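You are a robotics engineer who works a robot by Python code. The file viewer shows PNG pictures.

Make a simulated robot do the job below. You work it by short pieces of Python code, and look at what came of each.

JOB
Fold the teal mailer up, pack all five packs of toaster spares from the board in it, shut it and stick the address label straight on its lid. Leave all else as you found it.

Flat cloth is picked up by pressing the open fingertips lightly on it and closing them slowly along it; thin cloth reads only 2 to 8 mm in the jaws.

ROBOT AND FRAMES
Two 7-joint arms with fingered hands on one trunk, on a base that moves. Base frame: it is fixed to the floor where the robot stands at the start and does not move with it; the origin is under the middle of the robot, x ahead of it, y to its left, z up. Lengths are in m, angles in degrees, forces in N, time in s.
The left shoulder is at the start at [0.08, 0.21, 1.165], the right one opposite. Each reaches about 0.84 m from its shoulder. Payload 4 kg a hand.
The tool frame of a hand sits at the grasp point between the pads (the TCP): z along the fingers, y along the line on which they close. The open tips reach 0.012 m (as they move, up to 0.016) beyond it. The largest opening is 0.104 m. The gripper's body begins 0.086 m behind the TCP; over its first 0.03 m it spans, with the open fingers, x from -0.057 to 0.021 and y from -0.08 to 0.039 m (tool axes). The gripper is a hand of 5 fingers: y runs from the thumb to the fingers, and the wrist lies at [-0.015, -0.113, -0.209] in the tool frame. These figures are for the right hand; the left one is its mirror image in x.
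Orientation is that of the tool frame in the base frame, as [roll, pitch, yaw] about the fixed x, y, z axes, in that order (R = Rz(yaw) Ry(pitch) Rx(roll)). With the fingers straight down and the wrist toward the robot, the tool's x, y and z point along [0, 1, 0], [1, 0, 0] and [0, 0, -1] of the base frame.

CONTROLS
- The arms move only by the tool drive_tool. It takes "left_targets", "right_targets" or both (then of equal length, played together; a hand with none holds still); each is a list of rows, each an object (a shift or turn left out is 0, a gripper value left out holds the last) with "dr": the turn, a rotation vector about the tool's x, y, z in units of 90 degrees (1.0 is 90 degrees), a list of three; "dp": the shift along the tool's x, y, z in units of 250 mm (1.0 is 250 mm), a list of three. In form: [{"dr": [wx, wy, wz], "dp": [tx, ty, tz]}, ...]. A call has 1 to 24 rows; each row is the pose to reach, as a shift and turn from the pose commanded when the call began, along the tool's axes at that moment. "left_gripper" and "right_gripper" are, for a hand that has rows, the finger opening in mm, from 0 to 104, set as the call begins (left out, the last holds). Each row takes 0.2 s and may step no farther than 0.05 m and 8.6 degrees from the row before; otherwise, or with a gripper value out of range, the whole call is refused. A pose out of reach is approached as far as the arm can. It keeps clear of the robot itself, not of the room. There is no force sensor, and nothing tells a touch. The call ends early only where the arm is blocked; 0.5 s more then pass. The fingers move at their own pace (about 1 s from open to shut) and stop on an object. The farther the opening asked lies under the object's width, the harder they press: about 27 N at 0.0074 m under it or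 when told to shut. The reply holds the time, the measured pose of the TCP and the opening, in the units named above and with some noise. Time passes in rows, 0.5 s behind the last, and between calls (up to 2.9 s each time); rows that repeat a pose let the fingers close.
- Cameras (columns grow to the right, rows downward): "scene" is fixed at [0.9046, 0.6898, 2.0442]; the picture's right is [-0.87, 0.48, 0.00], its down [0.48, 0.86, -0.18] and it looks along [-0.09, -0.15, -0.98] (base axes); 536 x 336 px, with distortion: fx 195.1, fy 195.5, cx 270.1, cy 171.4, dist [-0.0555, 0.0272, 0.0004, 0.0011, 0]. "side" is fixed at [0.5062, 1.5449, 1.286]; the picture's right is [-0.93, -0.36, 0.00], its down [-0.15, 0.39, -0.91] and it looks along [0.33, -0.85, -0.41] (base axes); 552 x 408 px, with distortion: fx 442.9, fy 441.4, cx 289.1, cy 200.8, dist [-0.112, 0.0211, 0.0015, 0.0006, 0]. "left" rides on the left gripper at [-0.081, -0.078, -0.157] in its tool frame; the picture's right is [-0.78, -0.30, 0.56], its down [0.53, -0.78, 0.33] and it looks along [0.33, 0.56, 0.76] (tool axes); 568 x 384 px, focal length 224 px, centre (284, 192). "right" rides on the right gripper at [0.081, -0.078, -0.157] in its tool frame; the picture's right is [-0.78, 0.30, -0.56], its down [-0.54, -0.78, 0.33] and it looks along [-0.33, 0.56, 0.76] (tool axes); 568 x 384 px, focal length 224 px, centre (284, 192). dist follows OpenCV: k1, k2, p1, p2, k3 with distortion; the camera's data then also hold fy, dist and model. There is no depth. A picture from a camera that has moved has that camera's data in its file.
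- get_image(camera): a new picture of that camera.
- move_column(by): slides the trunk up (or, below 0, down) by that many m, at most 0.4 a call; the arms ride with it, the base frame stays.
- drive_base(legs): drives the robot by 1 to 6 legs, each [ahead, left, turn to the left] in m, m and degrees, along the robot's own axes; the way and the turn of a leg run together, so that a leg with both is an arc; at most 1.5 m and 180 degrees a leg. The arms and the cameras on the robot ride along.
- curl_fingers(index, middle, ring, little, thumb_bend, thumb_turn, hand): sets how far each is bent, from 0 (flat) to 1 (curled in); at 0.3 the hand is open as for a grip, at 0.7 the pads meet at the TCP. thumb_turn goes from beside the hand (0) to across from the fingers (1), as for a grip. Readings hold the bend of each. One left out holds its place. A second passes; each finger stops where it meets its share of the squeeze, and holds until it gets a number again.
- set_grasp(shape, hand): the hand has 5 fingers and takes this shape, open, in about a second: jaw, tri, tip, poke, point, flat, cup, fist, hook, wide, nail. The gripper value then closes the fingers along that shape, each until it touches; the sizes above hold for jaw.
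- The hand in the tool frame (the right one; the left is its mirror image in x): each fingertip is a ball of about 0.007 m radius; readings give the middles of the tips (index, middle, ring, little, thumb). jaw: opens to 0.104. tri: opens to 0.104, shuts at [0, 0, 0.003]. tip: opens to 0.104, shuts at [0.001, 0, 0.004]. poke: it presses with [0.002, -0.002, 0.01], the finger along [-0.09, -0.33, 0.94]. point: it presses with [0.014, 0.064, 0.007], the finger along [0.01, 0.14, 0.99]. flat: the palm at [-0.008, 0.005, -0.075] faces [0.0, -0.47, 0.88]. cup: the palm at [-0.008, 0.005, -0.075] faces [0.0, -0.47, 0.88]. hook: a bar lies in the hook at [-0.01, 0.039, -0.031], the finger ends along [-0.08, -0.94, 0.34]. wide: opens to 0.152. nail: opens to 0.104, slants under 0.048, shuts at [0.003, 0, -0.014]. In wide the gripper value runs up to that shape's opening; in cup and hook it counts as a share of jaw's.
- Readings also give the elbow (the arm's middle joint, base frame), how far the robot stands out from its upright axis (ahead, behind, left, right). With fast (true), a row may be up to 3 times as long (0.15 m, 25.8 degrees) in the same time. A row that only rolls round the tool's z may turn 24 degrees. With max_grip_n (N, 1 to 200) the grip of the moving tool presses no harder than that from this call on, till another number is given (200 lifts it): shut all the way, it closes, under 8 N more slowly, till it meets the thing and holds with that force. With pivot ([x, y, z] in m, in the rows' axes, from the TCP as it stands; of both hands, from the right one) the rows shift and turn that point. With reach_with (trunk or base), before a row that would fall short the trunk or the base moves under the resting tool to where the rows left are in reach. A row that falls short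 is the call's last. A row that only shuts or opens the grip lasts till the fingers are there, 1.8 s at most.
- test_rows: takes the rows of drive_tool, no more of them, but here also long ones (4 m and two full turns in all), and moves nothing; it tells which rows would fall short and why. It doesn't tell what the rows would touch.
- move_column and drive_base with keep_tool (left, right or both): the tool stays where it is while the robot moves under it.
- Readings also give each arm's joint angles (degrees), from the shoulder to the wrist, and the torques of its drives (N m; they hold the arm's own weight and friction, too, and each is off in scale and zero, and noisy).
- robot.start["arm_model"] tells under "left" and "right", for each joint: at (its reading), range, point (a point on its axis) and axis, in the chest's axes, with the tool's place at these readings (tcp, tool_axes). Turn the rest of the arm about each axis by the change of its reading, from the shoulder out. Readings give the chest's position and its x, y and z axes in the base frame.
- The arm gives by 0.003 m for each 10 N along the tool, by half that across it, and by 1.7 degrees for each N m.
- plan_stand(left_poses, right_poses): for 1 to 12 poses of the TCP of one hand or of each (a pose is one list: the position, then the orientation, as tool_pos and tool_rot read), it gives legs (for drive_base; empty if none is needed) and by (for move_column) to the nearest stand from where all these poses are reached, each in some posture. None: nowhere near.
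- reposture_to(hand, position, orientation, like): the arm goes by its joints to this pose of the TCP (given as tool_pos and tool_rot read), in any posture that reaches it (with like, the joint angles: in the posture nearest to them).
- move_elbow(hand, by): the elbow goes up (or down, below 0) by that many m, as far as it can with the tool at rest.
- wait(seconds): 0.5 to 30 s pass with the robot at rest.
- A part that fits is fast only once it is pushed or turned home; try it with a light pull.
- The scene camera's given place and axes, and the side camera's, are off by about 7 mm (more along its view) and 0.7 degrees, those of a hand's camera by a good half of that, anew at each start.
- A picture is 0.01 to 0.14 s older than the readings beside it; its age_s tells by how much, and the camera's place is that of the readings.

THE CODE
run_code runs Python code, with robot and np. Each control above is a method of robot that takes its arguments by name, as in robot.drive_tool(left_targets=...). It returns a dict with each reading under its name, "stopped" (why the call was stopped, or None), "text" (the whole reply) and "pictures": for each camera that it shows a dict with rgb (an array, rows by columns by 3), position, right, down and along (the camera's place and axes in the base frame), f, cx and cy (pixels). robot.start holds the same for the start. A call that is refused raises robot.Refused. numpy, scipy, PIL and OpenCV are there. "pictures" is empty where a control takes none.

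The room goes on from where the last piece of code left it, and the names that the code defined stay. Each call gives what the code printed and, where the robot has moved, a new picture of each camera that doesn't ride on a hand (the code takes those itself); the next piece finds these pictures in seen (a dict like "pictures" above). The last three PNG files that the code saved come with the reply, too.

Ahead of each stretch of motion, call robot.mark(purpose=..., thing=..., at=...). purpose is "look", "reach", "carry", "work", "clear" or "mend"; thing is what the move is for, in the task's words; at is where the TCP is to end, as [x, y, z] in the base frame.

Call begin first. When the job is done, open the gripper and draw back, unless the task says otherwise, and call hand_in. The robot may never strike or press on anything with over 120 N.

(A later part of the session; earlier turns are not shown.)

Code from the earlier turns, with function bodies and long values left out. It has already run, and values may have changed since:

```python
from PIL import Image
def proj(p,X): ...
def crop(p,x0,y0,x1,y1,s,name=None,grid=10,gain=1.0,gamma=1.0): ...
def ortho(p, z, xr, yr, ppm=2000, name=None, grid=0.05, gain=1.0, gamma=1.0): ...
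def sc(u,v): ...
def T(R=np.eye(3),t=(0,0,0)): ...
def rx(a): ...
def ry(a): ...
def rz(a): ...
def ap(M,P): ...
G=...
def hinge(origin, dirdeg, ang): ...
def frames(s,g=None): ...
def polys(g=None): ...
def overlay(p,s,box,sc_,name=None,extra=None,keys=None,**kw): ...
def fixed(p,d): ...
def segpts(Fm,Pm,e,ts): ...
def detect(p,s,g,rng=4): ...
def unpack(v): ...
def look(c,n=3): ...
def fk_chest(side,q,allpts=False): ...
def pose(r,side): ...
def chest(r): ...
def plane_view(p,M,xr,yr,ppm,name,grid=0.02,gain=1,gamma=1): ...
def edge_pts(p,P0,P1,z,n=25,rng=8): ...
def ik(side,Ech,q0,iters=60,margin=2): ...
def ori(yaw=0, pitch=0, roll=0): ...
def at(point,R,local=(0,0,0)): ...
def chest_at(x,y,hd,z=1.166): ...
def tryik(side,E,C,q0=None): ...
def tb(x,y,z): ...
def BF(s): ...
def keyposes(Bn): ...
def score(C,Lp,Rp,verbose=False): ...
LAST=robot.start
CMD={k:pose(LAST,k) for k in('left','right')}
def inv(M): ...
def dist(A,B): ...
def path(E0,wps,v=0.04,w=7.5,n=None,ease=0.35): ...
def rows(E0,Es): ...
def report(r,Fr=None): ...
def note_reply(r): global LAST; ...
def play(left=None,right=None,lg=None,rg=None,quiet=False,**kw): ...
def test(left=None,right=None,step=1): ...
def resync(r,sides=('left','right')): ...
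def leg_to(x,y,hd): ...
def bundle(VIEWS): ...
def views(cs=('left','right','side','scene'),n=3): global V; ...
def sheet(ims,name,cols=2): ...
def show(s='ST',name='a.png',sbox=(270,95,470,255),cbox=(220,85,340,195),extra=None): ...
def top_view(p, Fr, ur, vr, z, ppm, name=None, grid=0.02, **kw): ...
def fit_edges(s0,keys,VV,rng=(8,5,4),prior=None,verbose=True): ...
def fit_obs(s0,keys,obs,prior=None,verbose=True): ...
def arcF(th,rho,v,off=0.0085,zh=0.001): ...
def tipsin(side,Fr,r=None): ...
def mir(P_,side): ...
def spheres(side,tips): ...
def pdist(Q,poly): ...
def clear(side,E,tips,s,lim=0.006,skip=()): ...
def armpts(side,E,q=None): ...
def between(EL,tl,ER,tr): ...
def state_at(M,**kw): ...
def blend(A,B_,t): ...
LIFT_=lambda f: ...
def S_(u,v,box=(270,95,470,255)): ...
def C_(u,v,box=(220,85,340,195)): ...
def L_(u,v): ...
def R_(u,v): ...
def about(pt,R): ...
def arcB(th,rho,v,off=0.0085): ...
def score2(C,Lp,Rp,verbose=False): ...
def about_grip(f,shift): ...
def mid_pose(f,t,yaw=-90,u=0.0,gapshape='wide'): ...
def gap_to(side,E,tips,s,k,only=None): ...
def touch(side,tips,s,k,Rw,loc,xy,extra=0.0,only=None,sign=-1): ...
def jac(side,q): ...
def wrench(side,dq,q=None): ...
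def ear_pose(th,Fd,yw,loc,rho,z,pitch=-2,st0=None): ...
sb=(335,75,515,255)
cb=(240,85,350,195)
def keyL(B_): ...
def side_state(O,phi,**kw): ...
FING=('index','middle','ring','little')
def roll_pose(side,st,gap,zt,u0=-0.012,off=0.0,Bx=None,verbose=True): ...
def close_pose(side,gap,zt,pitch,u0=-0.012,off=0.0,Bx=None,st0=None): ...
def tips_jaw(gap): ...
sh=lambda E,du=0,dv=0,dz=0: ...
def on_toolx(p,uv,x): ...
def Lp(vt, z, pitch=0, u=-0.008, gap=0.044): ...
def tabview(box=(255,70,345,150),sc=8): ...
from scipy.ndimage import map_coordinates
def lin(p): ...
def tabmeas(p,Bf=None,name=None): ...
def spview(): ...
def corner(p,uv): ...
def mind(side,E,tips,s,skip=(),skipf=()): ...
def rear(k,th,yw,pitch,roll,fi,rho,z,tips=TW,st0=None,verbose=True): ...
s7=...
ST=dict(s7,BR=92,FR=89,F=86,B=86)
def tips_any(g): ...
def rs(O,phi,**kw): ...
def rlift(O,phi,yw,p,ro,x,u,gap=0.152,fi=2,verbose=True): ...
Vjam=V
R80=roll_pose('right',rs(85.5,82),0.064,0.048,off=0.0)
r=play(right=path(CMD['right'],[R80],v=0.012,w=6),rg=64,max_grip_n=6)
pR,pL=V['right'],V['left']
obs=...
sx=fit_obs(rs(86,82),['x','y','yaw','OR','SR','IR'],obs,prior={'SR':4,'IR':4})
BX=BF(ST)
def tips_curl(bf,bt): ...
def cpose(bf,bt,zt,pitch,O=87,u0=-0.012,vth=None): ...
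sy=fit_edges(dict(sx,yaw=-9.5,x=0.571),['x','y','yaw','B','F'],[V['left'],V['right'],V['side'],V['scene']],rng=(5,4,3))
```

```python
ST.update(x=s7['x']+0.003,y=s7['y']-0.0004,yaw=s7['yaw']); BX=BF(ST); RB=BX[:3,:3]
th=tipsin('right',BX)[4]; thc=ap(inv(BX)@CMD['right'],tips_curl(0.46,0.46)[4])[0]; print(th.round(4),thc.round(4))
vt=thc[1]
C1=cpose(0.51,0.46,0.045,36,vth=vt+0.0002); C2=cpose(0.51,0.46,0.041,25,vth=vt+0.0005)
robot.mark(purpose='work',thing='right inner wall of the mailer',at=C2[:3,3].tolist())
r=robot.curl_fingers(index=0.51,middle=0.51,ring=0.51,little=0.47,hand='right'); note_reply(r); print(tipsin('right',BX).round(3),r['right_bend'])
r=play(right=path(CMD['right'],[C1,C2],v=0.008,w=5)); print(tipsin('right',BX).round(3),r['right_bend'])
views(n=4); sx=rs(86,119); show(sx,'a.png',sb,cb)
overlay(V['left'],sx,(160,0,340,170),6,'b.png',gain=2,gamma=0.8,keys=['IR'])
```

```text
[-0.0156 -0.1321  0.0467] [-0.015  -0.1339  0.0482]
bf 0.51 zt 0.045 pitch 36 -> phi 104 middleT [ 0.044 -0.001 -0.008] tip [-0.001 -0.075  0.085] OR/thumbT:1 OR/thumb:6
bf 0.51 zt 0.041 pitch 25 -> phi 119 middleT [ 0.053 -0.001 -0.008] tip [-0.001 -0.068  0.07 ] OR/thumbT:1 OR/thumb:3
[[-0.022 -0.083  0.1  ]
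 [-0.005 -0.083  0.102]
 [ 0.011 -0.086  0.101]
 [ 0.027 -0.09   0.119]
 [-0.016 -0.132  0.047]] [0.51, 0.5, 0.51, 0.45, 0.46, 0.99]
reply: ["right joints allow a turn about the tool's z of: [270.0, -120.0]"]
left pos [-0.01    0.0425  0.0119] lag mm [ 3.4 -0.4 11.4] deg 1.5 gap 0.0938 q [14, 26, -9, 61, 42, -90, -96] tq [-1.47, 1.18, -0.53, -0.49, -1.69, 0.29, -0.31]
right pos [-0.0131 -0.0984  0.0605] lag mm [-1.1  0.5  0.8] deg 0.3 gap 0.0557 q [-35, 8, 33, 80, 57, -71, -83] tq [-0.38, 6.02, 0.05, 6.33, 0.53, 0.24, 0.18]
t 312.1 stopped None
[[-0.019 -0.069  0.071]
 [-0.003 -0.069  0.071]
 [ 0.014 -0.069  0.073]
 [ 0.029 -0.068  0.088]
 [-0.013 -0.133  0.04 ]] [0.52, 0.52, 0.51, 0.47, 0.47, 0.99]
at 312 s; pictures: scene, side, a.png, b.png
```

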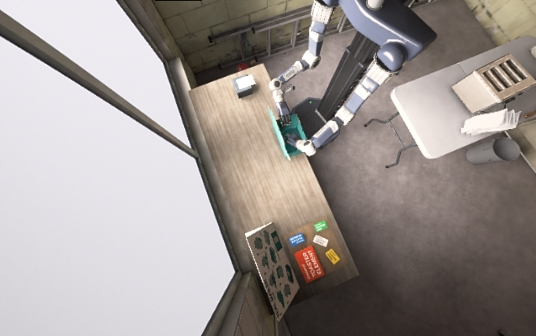

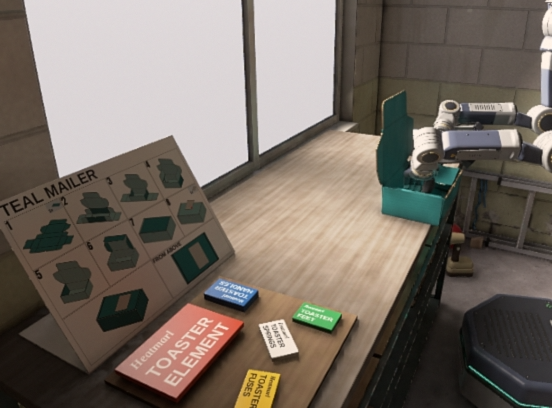

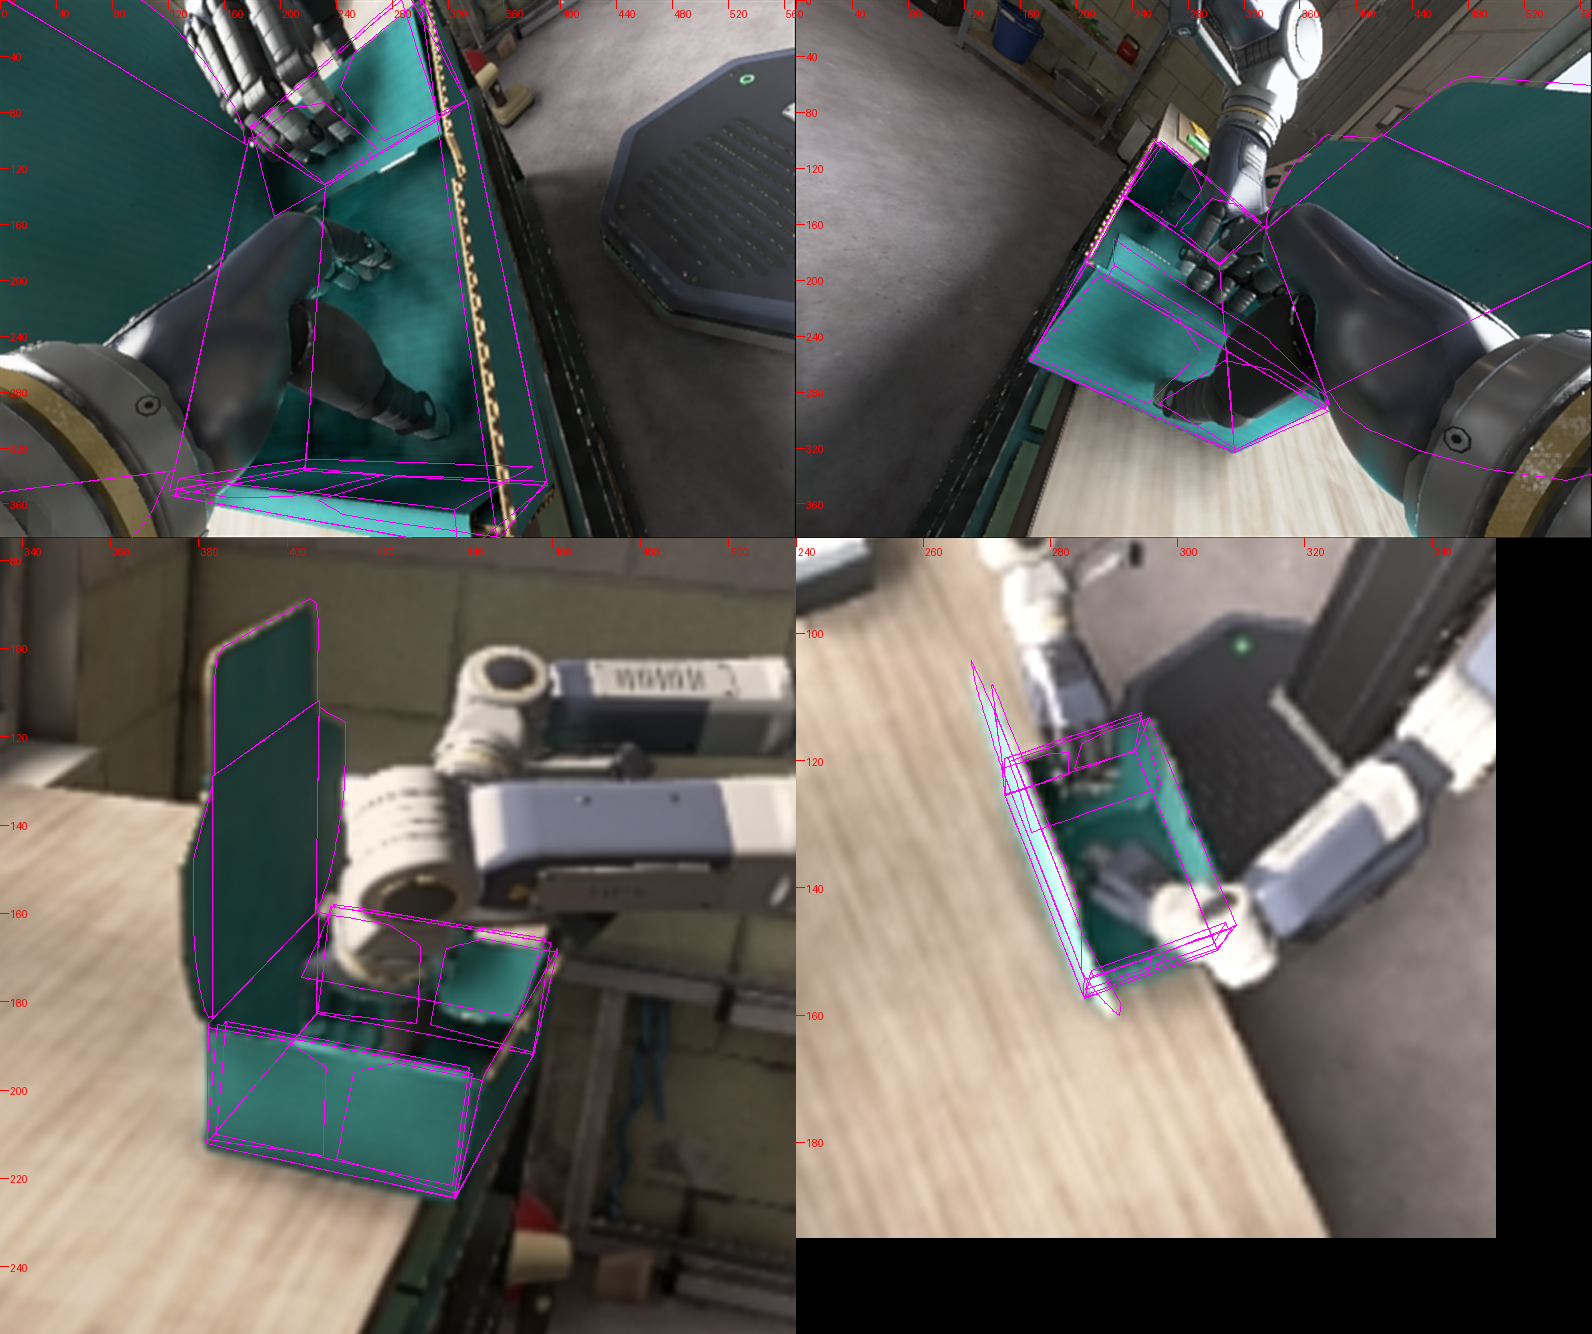

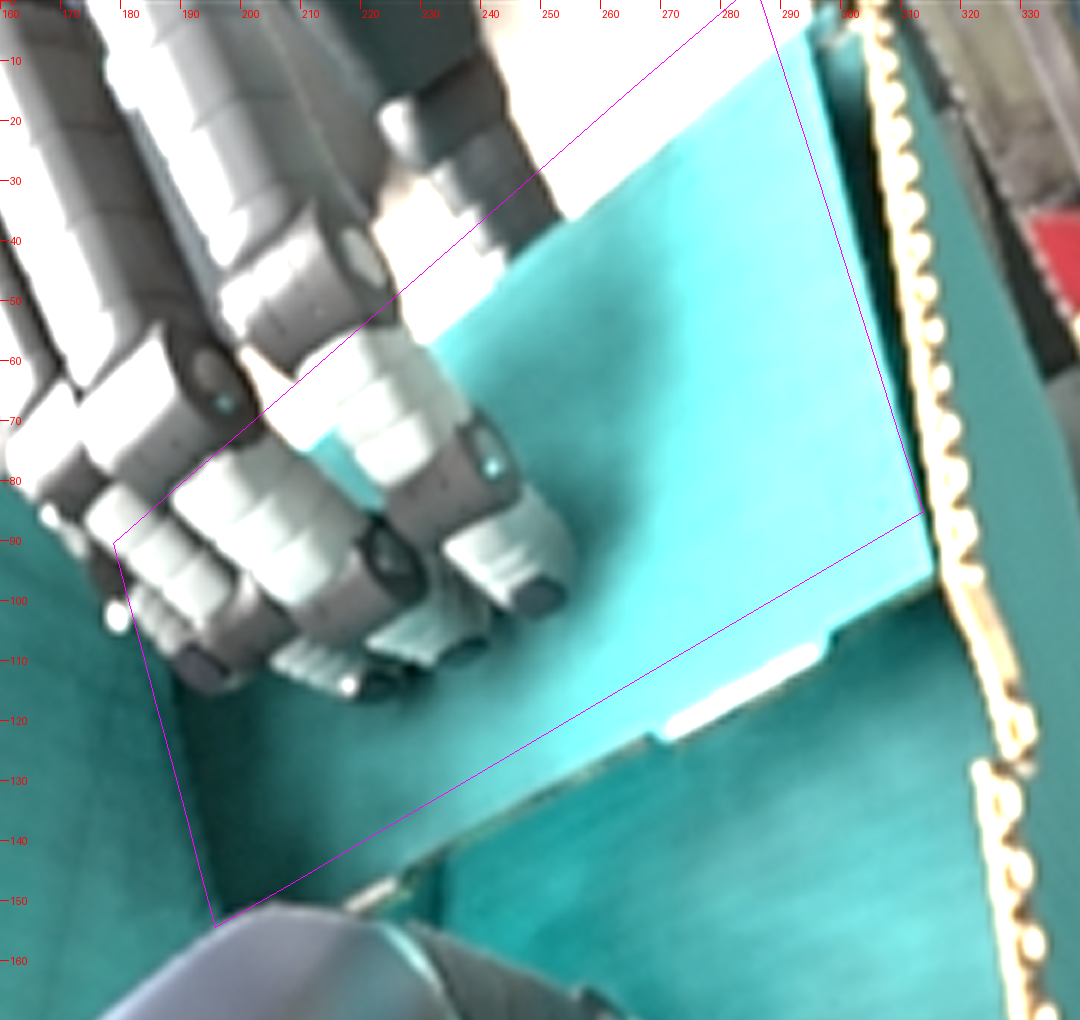

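```python
C3=cpose(0.51,0.46,0.034,21,vth=vt+0.0012); cpose(0.75,0.46,0.034,21,vth=vt+0.0012)
robot.mark(purpose='work',thing='right inner wall of the mailer',at=C3[:3,3].tolist())
r=play(right=path(CMD['right'],[C3],n=2),max_grip_n=10,quiet=True)
r=robot.curl_fingers(index=0.74,middle=0.74,ring=0.74,little=0.6,hand='right'); note_reply(r); report(r,BX); print(tipsin('right',BX).round(3),r['right_bend'])
views(n=4); sx=rs(87,160); show(sx,'a.png',sb,cb)
overlay(V['left'],sx,(160,0,340,170),6,'b.png',gain=2,gamma=0.8,keys=['IR'])
```

```text
bf 0.51 zt 0.034 pitch 21 -> phi 127 middleT [ 0.06  -0.001 -0.008] tip [-0.001 -0.066  0.058] OR/thumbT:0 OR/thumb:2
bf 0.75 zt 0.034 pitch 21 -> phi 160 middleT [ 0.041 -0.001 -0.008] tip [-0.001 -0.096  0.048] OR/thumbT:0 OR/thumb:2
reply: ["right joints allow a turn about the tool's z of: [250.0, -130.0]"]
left pos [-0.01    0.0426  0.0119] lag mm [ 3.4 -0.3 11.4] deg 1.4 gap 0.0938 q [14, 26, -9, 61, 42, -90, -96] tq [-1.25, 1.39, -0.31, -0.18, -1.83, 0.4, -0.31]
right pos [-0.0127 -0.0954  0.0508] lag mm [-0.7  1.5  0.5] deg 0.4 gap 0.0515 q [-36, 9, 32, 80, 52, -70, -80] tq [0.48, 6.03, 0.57, 6.56, 0.45, -0.12, 0.24]
t 314.3 stopped None
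[[-0.021 -0.069  0.057]
 [-0.002 -0.069  0.057]
 [ 0.018 -0.076  0.06 ]
 [ 0.033 -0.069  0.072]
 [-0.013 -0.131  0.033]] [0.55, 0.55, 0.59, 0.51, 0.48, 0.99]
at 314 s; pictures: scene, side, a.png, b.png
```

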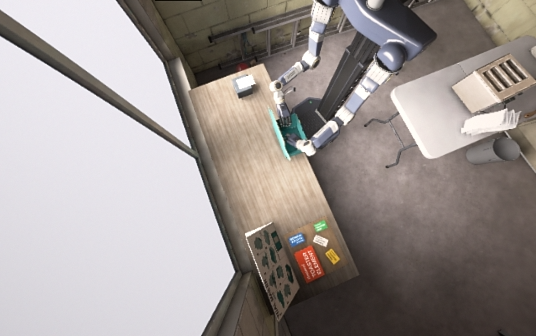

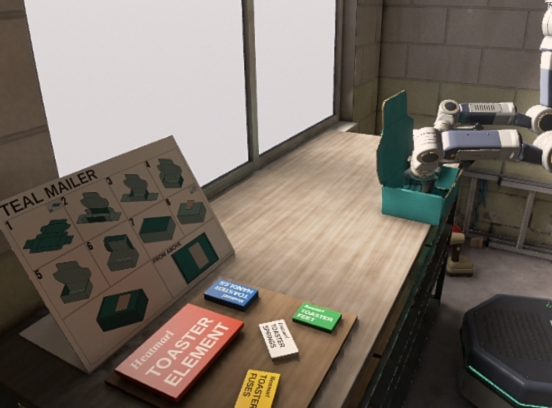

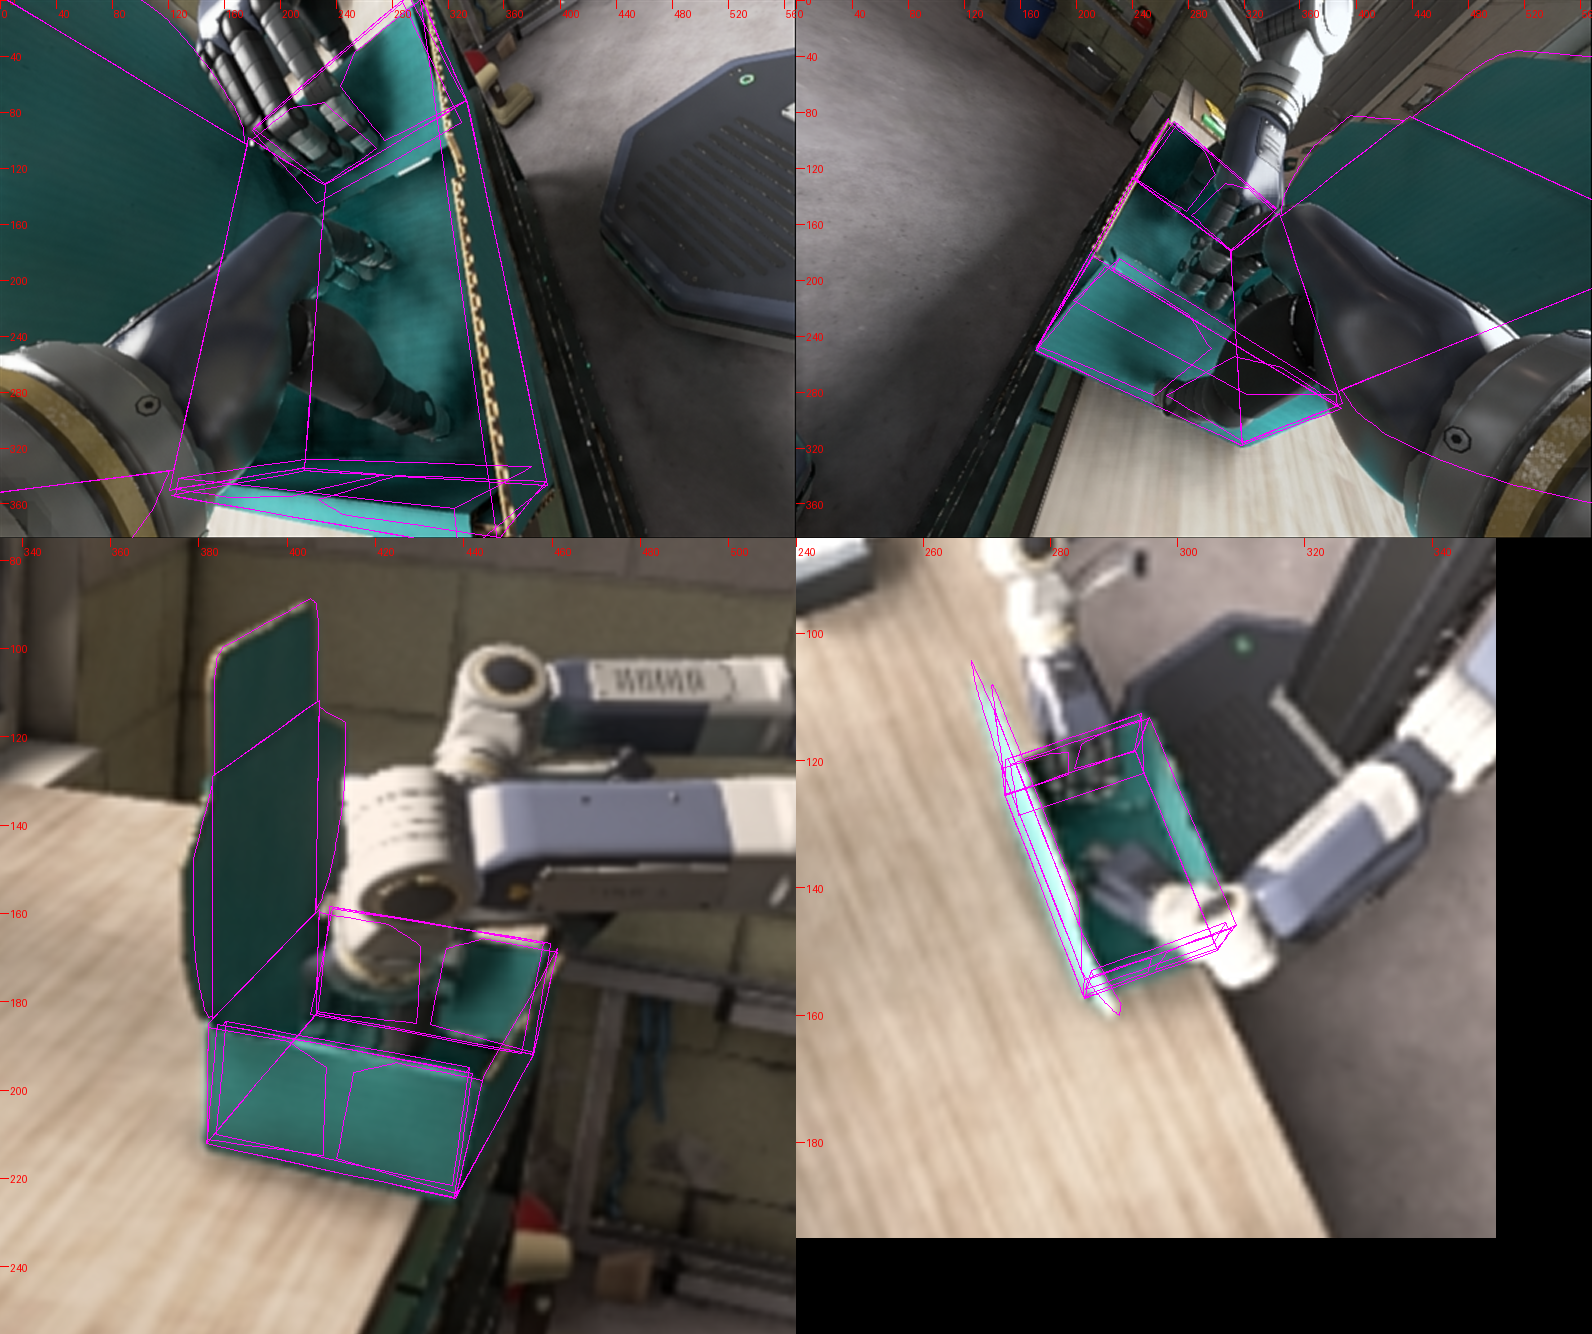

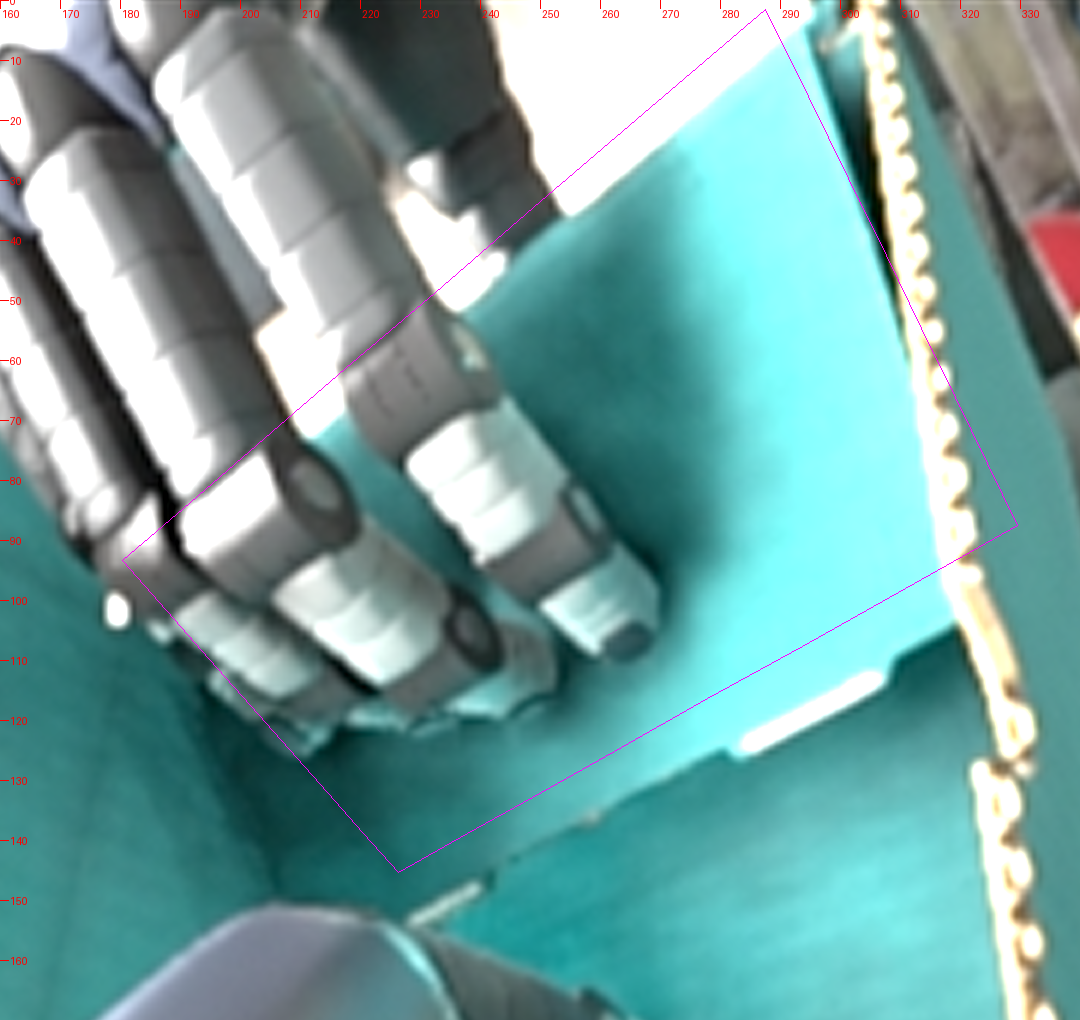

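```python
sx=rs(87,131)
sheet([crop(V['right'],165,160,265,260,8,gain=1.6,gamma=0.8,grid=5),overlay(V['right'],sx,(165,160,265,260),8,gain=1.6,gamma=0.8,keys=['OR','SR','IR','F','FR'])],'a.png')
crop(V['left'],275,0,325,45,18,'b.png',gain=1.2,gamma=0.8,grid=5)
print(ap(inv(BX),V['right']['position']))
```

```text
[[-0.091  -0.2235  0.1661]]
at 314 s; pictures: a.png, b.png
```

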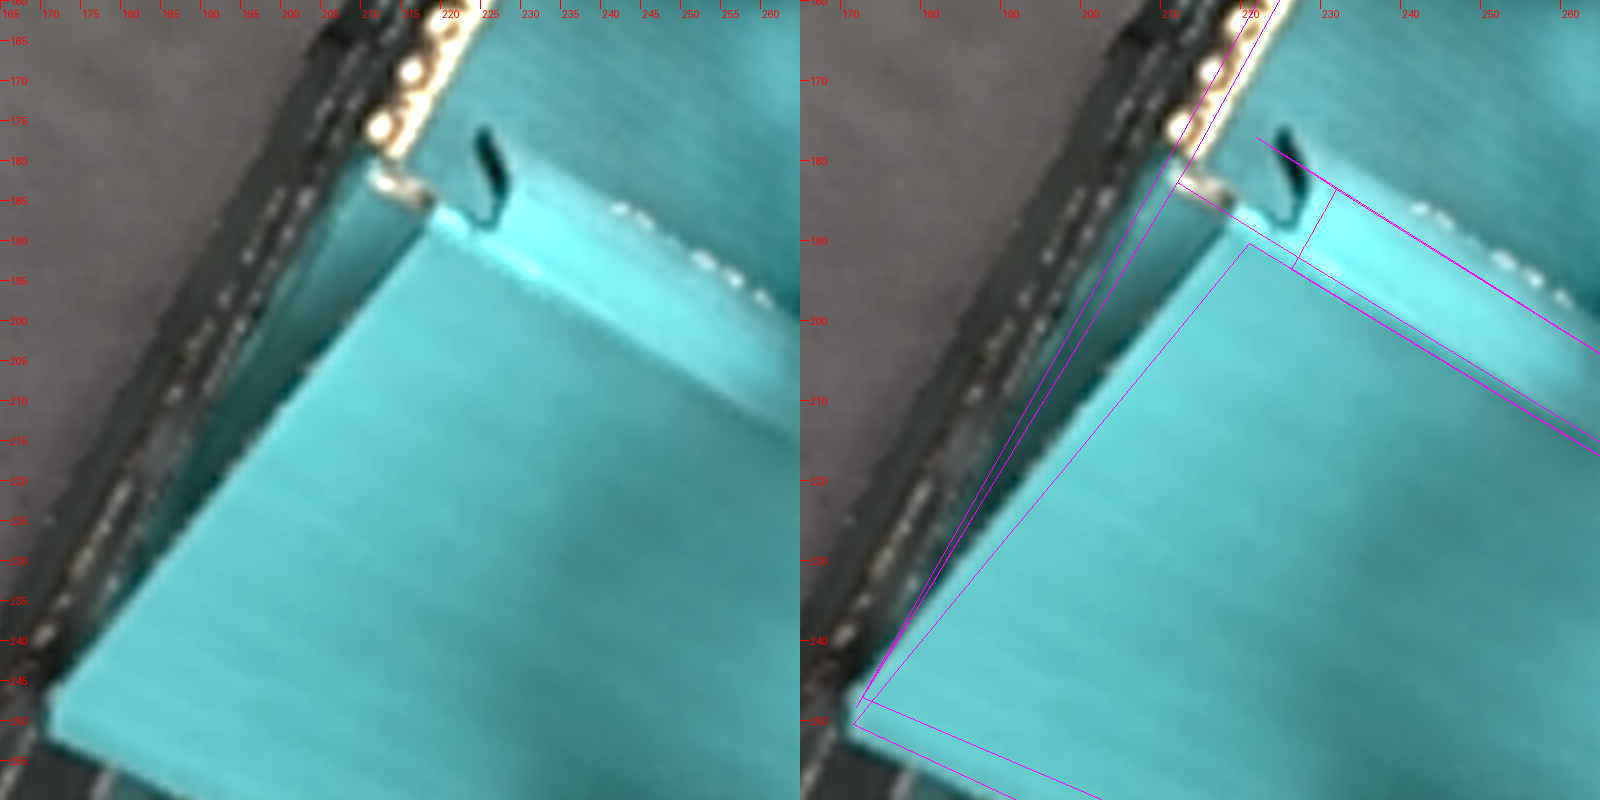

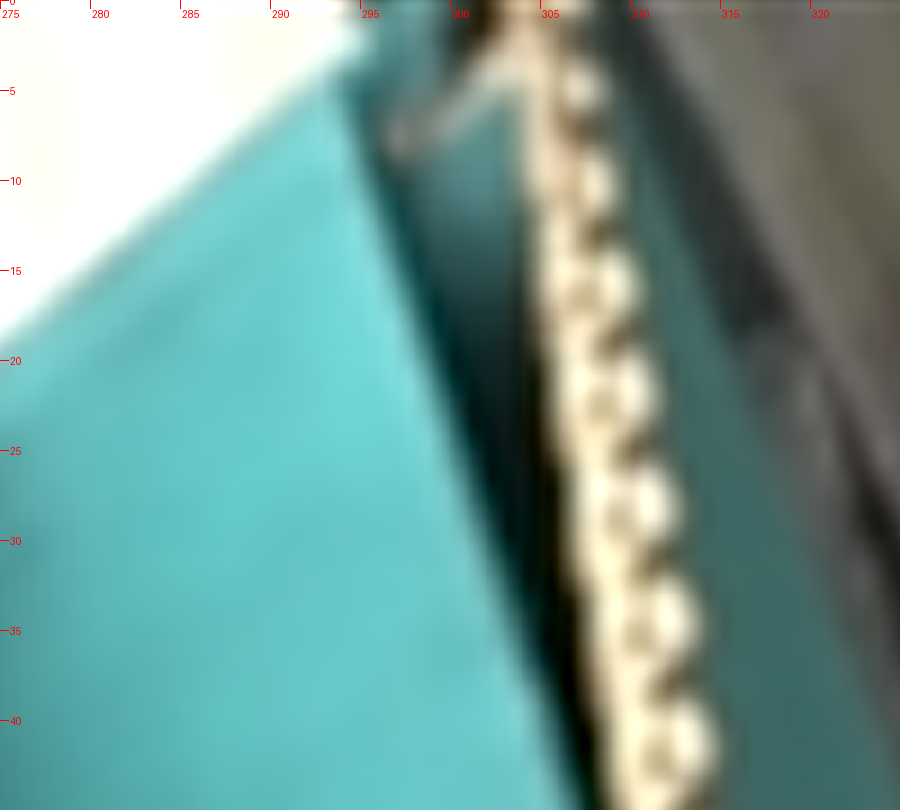

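```python
C4=cpose(0.55,0.46,0.031,19,vth=vt+0.0008)
robot.mark(purpose='work',thing='right inner wall of the mailer',at=C4[:3,3].tolist())
r=play(right=path(CMD['right'],[C4],n=1),max_grip_n=200,quiet=True); print(r['right_bend'])
r=robot.curl_fingers(index=0.75,middle=0.75,ring=0.75,little=0.6,hand='right'); note_reply(r); report(r,BX); print(tipsin('right',BX).round(3),r['right_bend'])
views(n=4); sx=rs(89,160); show(sx,'a.png',sb,cb)
sheet([overlay(V['left'],sx,(180,0,340,160),5,gain=2,gamma=0.8,keys=['IR']),crop(V['right'],165,160,265,260,8,gain=1.6,gamma=0.8,grid=5)],'b.png')
```

```text
bf 0.55 zt 0.031 pitch 19 -> phi 135 middleT [ 0.059 -0.001 -0.008] tip [-0.001 -0.07   0.051] OR/thumbT:1 OR/thumb:2 SR/thumb:7
reply: ["right joints allow a turn about the tool's z of: [240.0, -130.0]"]
[0.56, 0.54, 0.61, 0.54, 0.49, 0.99]
left pos [-0.0099  0.0426  0.0119] lag mm [ 3.5 -0.3 11.4] deg 1.4 gap 0.0938 q [14, 26, -9, 61, 42, -90, -96] tq [-1.07, 1.04, -0.14, -0.2, -1.86, 0.33, -0.35]
right pos [-0.0119 -0.0962  0.0462] lag mm [0.1 0.5 0.2] deg 0.2 gap 0.0409 q [-36, 10, 31, 80, 49, -70, -79] tq [0.45, 5.87, 0.55, 7.38, 0.44, -0.17, 0.25]
t 316.3 stopped None
[[-0.019 -0.081  0.047]
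 [-0.002 -0.099  0.05 ]
 [ 0.016 -0.089  0.051]
 [ 0.031 -0.079  0.065]
 [-0.012 -0.132  0.03 ]] [0.63, 0.74, 0.71, 0.6, 0.53, 1.0]
at 317 s; pictures: scene, side, a.png, b.png
```

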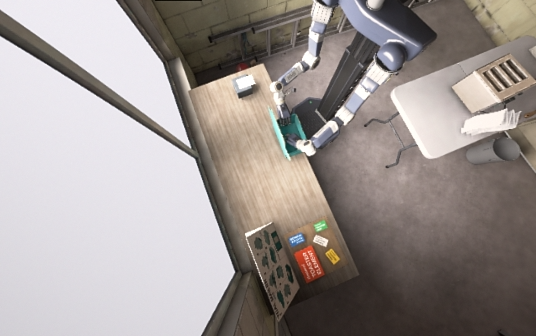

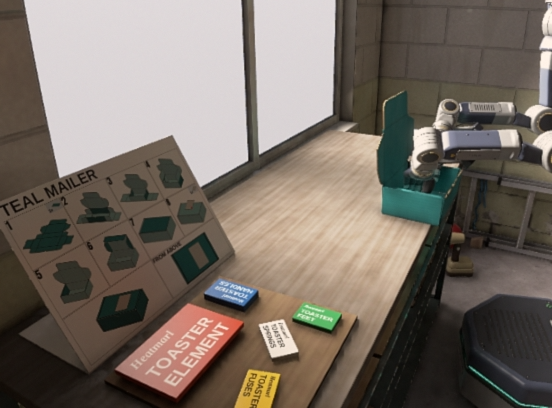

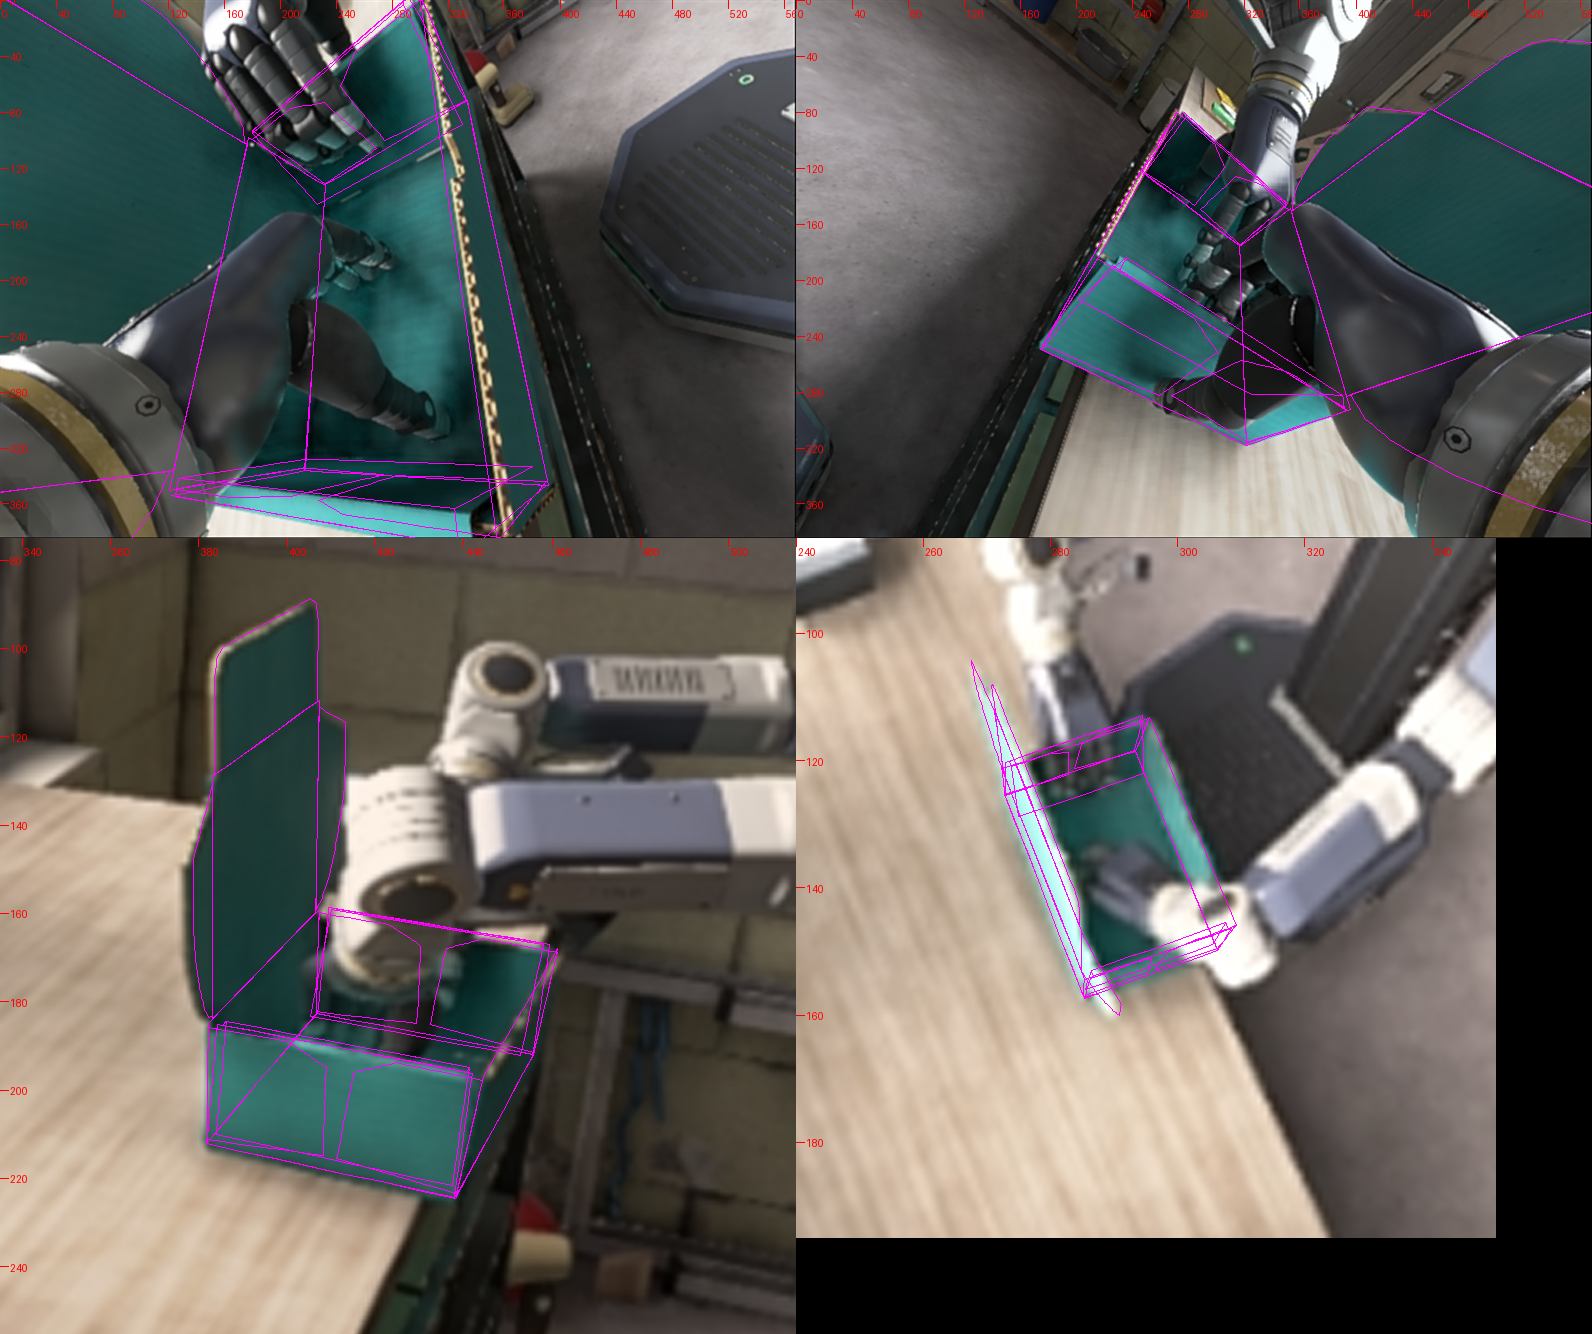

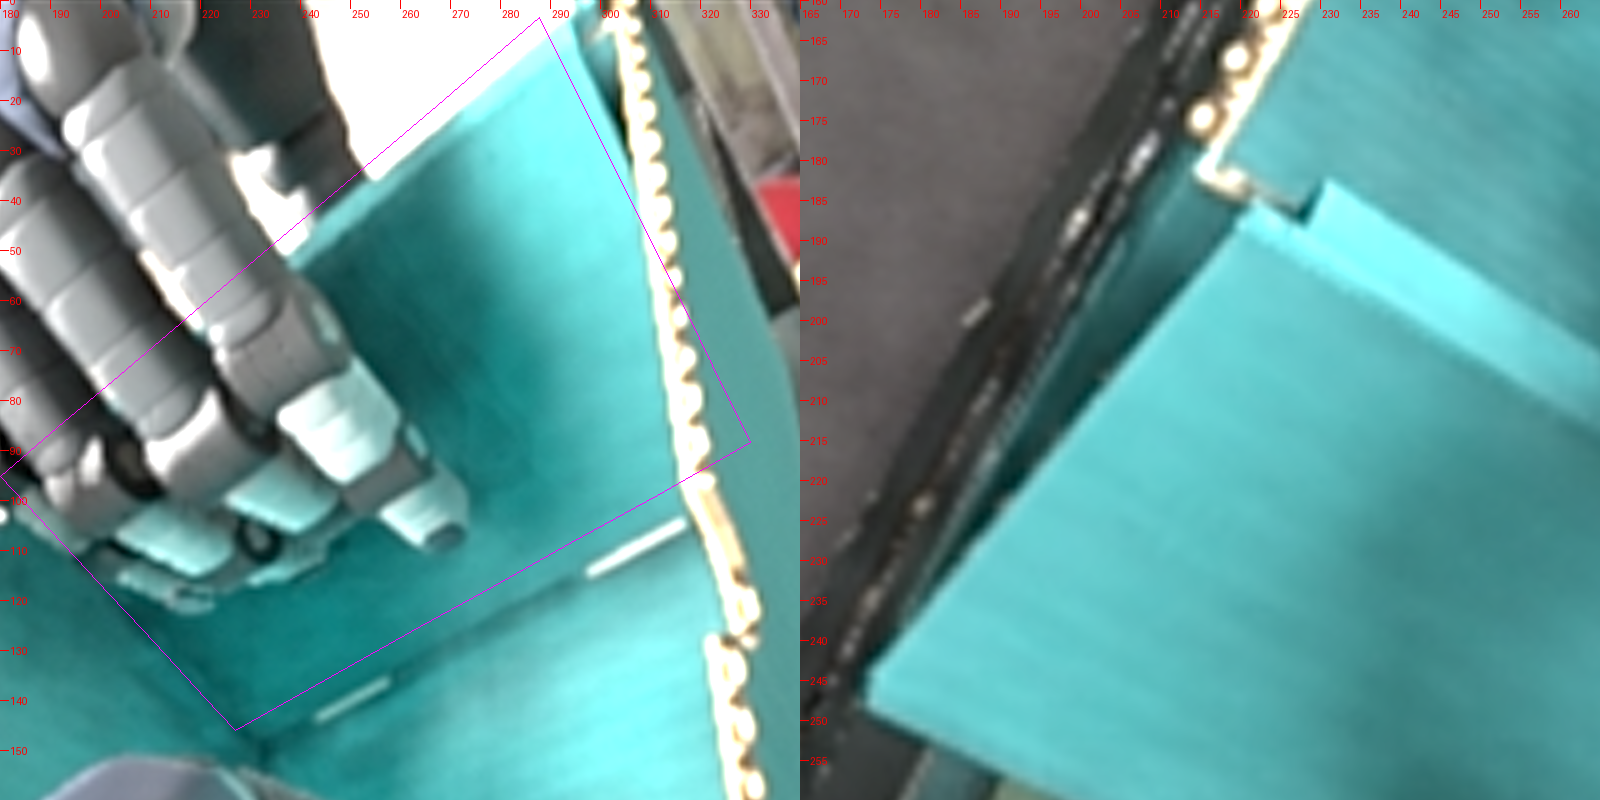

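```python
RM=np.array(LAST['right_fingertips'][1]); RT=np.array(LAST['right_fingertips']); print(RT.round(4))
def Rp_(vt,z,p): return BX@at((-0.002,vt,z),ori(90,p),RM)
w=[Rp_(-0.0985,0.038,14),Rp_(-0.1015,0.028,8),Rp_(-0.1085,0.022,6)]
for E in w: print(ap(inv(BX)@E,RT).round(3).tolist(),clear('right',E,RT,rs(90,180),lim=0.01))
def tabR(p):
    Bf=BX@T(np.diag([1,-1,1.])); Bf=Bf.copy()
    us=np.arange(-0.06,0.07,0.00025); zs=np.arange(0.012,-0.012,-0.00025)
    U,Z=np.meshgrid(us,zs); uv=proj(p,ap(BX,np.c_[U.ravel(),np.full(U.size,-0.113),Z.ravel()]))
    I=lin(p); im=np.stack([map_coordinates(I[...,c],[uv[:,1]-0.5,uv[:,0]-0.5],order=3).reshape(U.shape) for c in range(3)],-1)
    return Image.fromarray(((im/im[...,1].mean()*0.2).clip(0,1)**(1/2.2)*255).astype(np.uint8)).resize((len(us)*3,len(zs)*3),Image.BICUBIC)
TR=[V['left']]
robot.mark(purpose='work',thing='right inner wall of the mailer',at=w[-1][:3,3].tolist())
r=play(right=path(CMD['right'],w,v=[0.007,0.006,0.002],w=4,ease=0.1)); print(tipsin('right',BX).round(4),r['right_bend'])
views(n=8); TR.append(V['left']); sheet([tabR(p) for p in TR],'a.png',1)
sheet([crop(V['left'],180,0,340,160,5,gain=2,gamma=0.8),crop(V['right'],180,130,280,230,8,gain=1.6,gamma=0.8,grid=5)],'b.png')
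```

```text
[[ 0.0069  0.0147  0.0046]
 [-0.0103 -0.0011 -0.0044]
 [-0.0279  0.0079 -0.0022]
 [-0.0426  0.0222 -0.0121]
 [ 0.     -0.0395  0.0036]]
[[-0.019, -0.081, 0.033], [-0.002, -0.098, 0.038], [0.016, -0.089, 0.038], [0.03, -0.078, 0.051], [-0.012, -0.134, 0.021]] OR/thumbT:3 FR/thumbT:4 OR/thumb:4 FR/thumb:5 SR/thumb:7 IR/middleT:8
[[-0.019, -0.085, 0.021], [-0.002, -0.102, 0.028], [0.016, -0.092, 0.027], [0.03, -0.079, 0.039], [-0.012, -0.138, 0.015]] OR/thumb:5 SR/thumb:5 IR/middleT:5 table/thumbT:7 FR/thumb:7 OR/thumbT:8 FR/thumbT:8
[[-0.019, -0.092, 0.015], [-0.002, -0.108, 0.022], [0.016, -0.099, 0.021], [0.03, -0.086, 0.032], [-0.012, -0.146, 0.01]] IR/middleT:-2 table/thumbT:2 BR/middleT:3 FR/middleT:5 OR/middleT:5 base/indexT:5 IR/middle2:5
reply: ["right joints allow a turn about the tool's z of: [220.0, -130.0]"]
left pos [-0.0114  0.0412  0.0121] lag mm [ 2.  -1.7 11.6] deg 1.0 gap 0.0928 q [14, 26, -10, 62, 42, -90, -96] tq [0.82, 2.43, 0.71, -0.74, -2.54, 0.69, -0.46]
right pos [-0.0122 -0.1001  0.0238] lag mm [0.1 6.8 6.1] deg 0.8 gap 0.0405 q [-37, 13, 27, 78, 34, -72, -70] tq [2.98, -0.82, 2.41, 2.49, -2.93, -1.48, 0.14]
t 318.9 stopped None
[[-0.0182 -0.0843  0.0204]
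 [-0.002  -0.1002  0.028 ]
 [ 0.0156 -0.0924  0.0272]
 [ 0.0301 -0.0792  0.0387]
 [-0.012  -0.139   0.0158]] [0.63, 0.74, 0.7, 0.6, 0.55, 1.0]
at 319 s; pictures: scene, side, a.png, b.png
```

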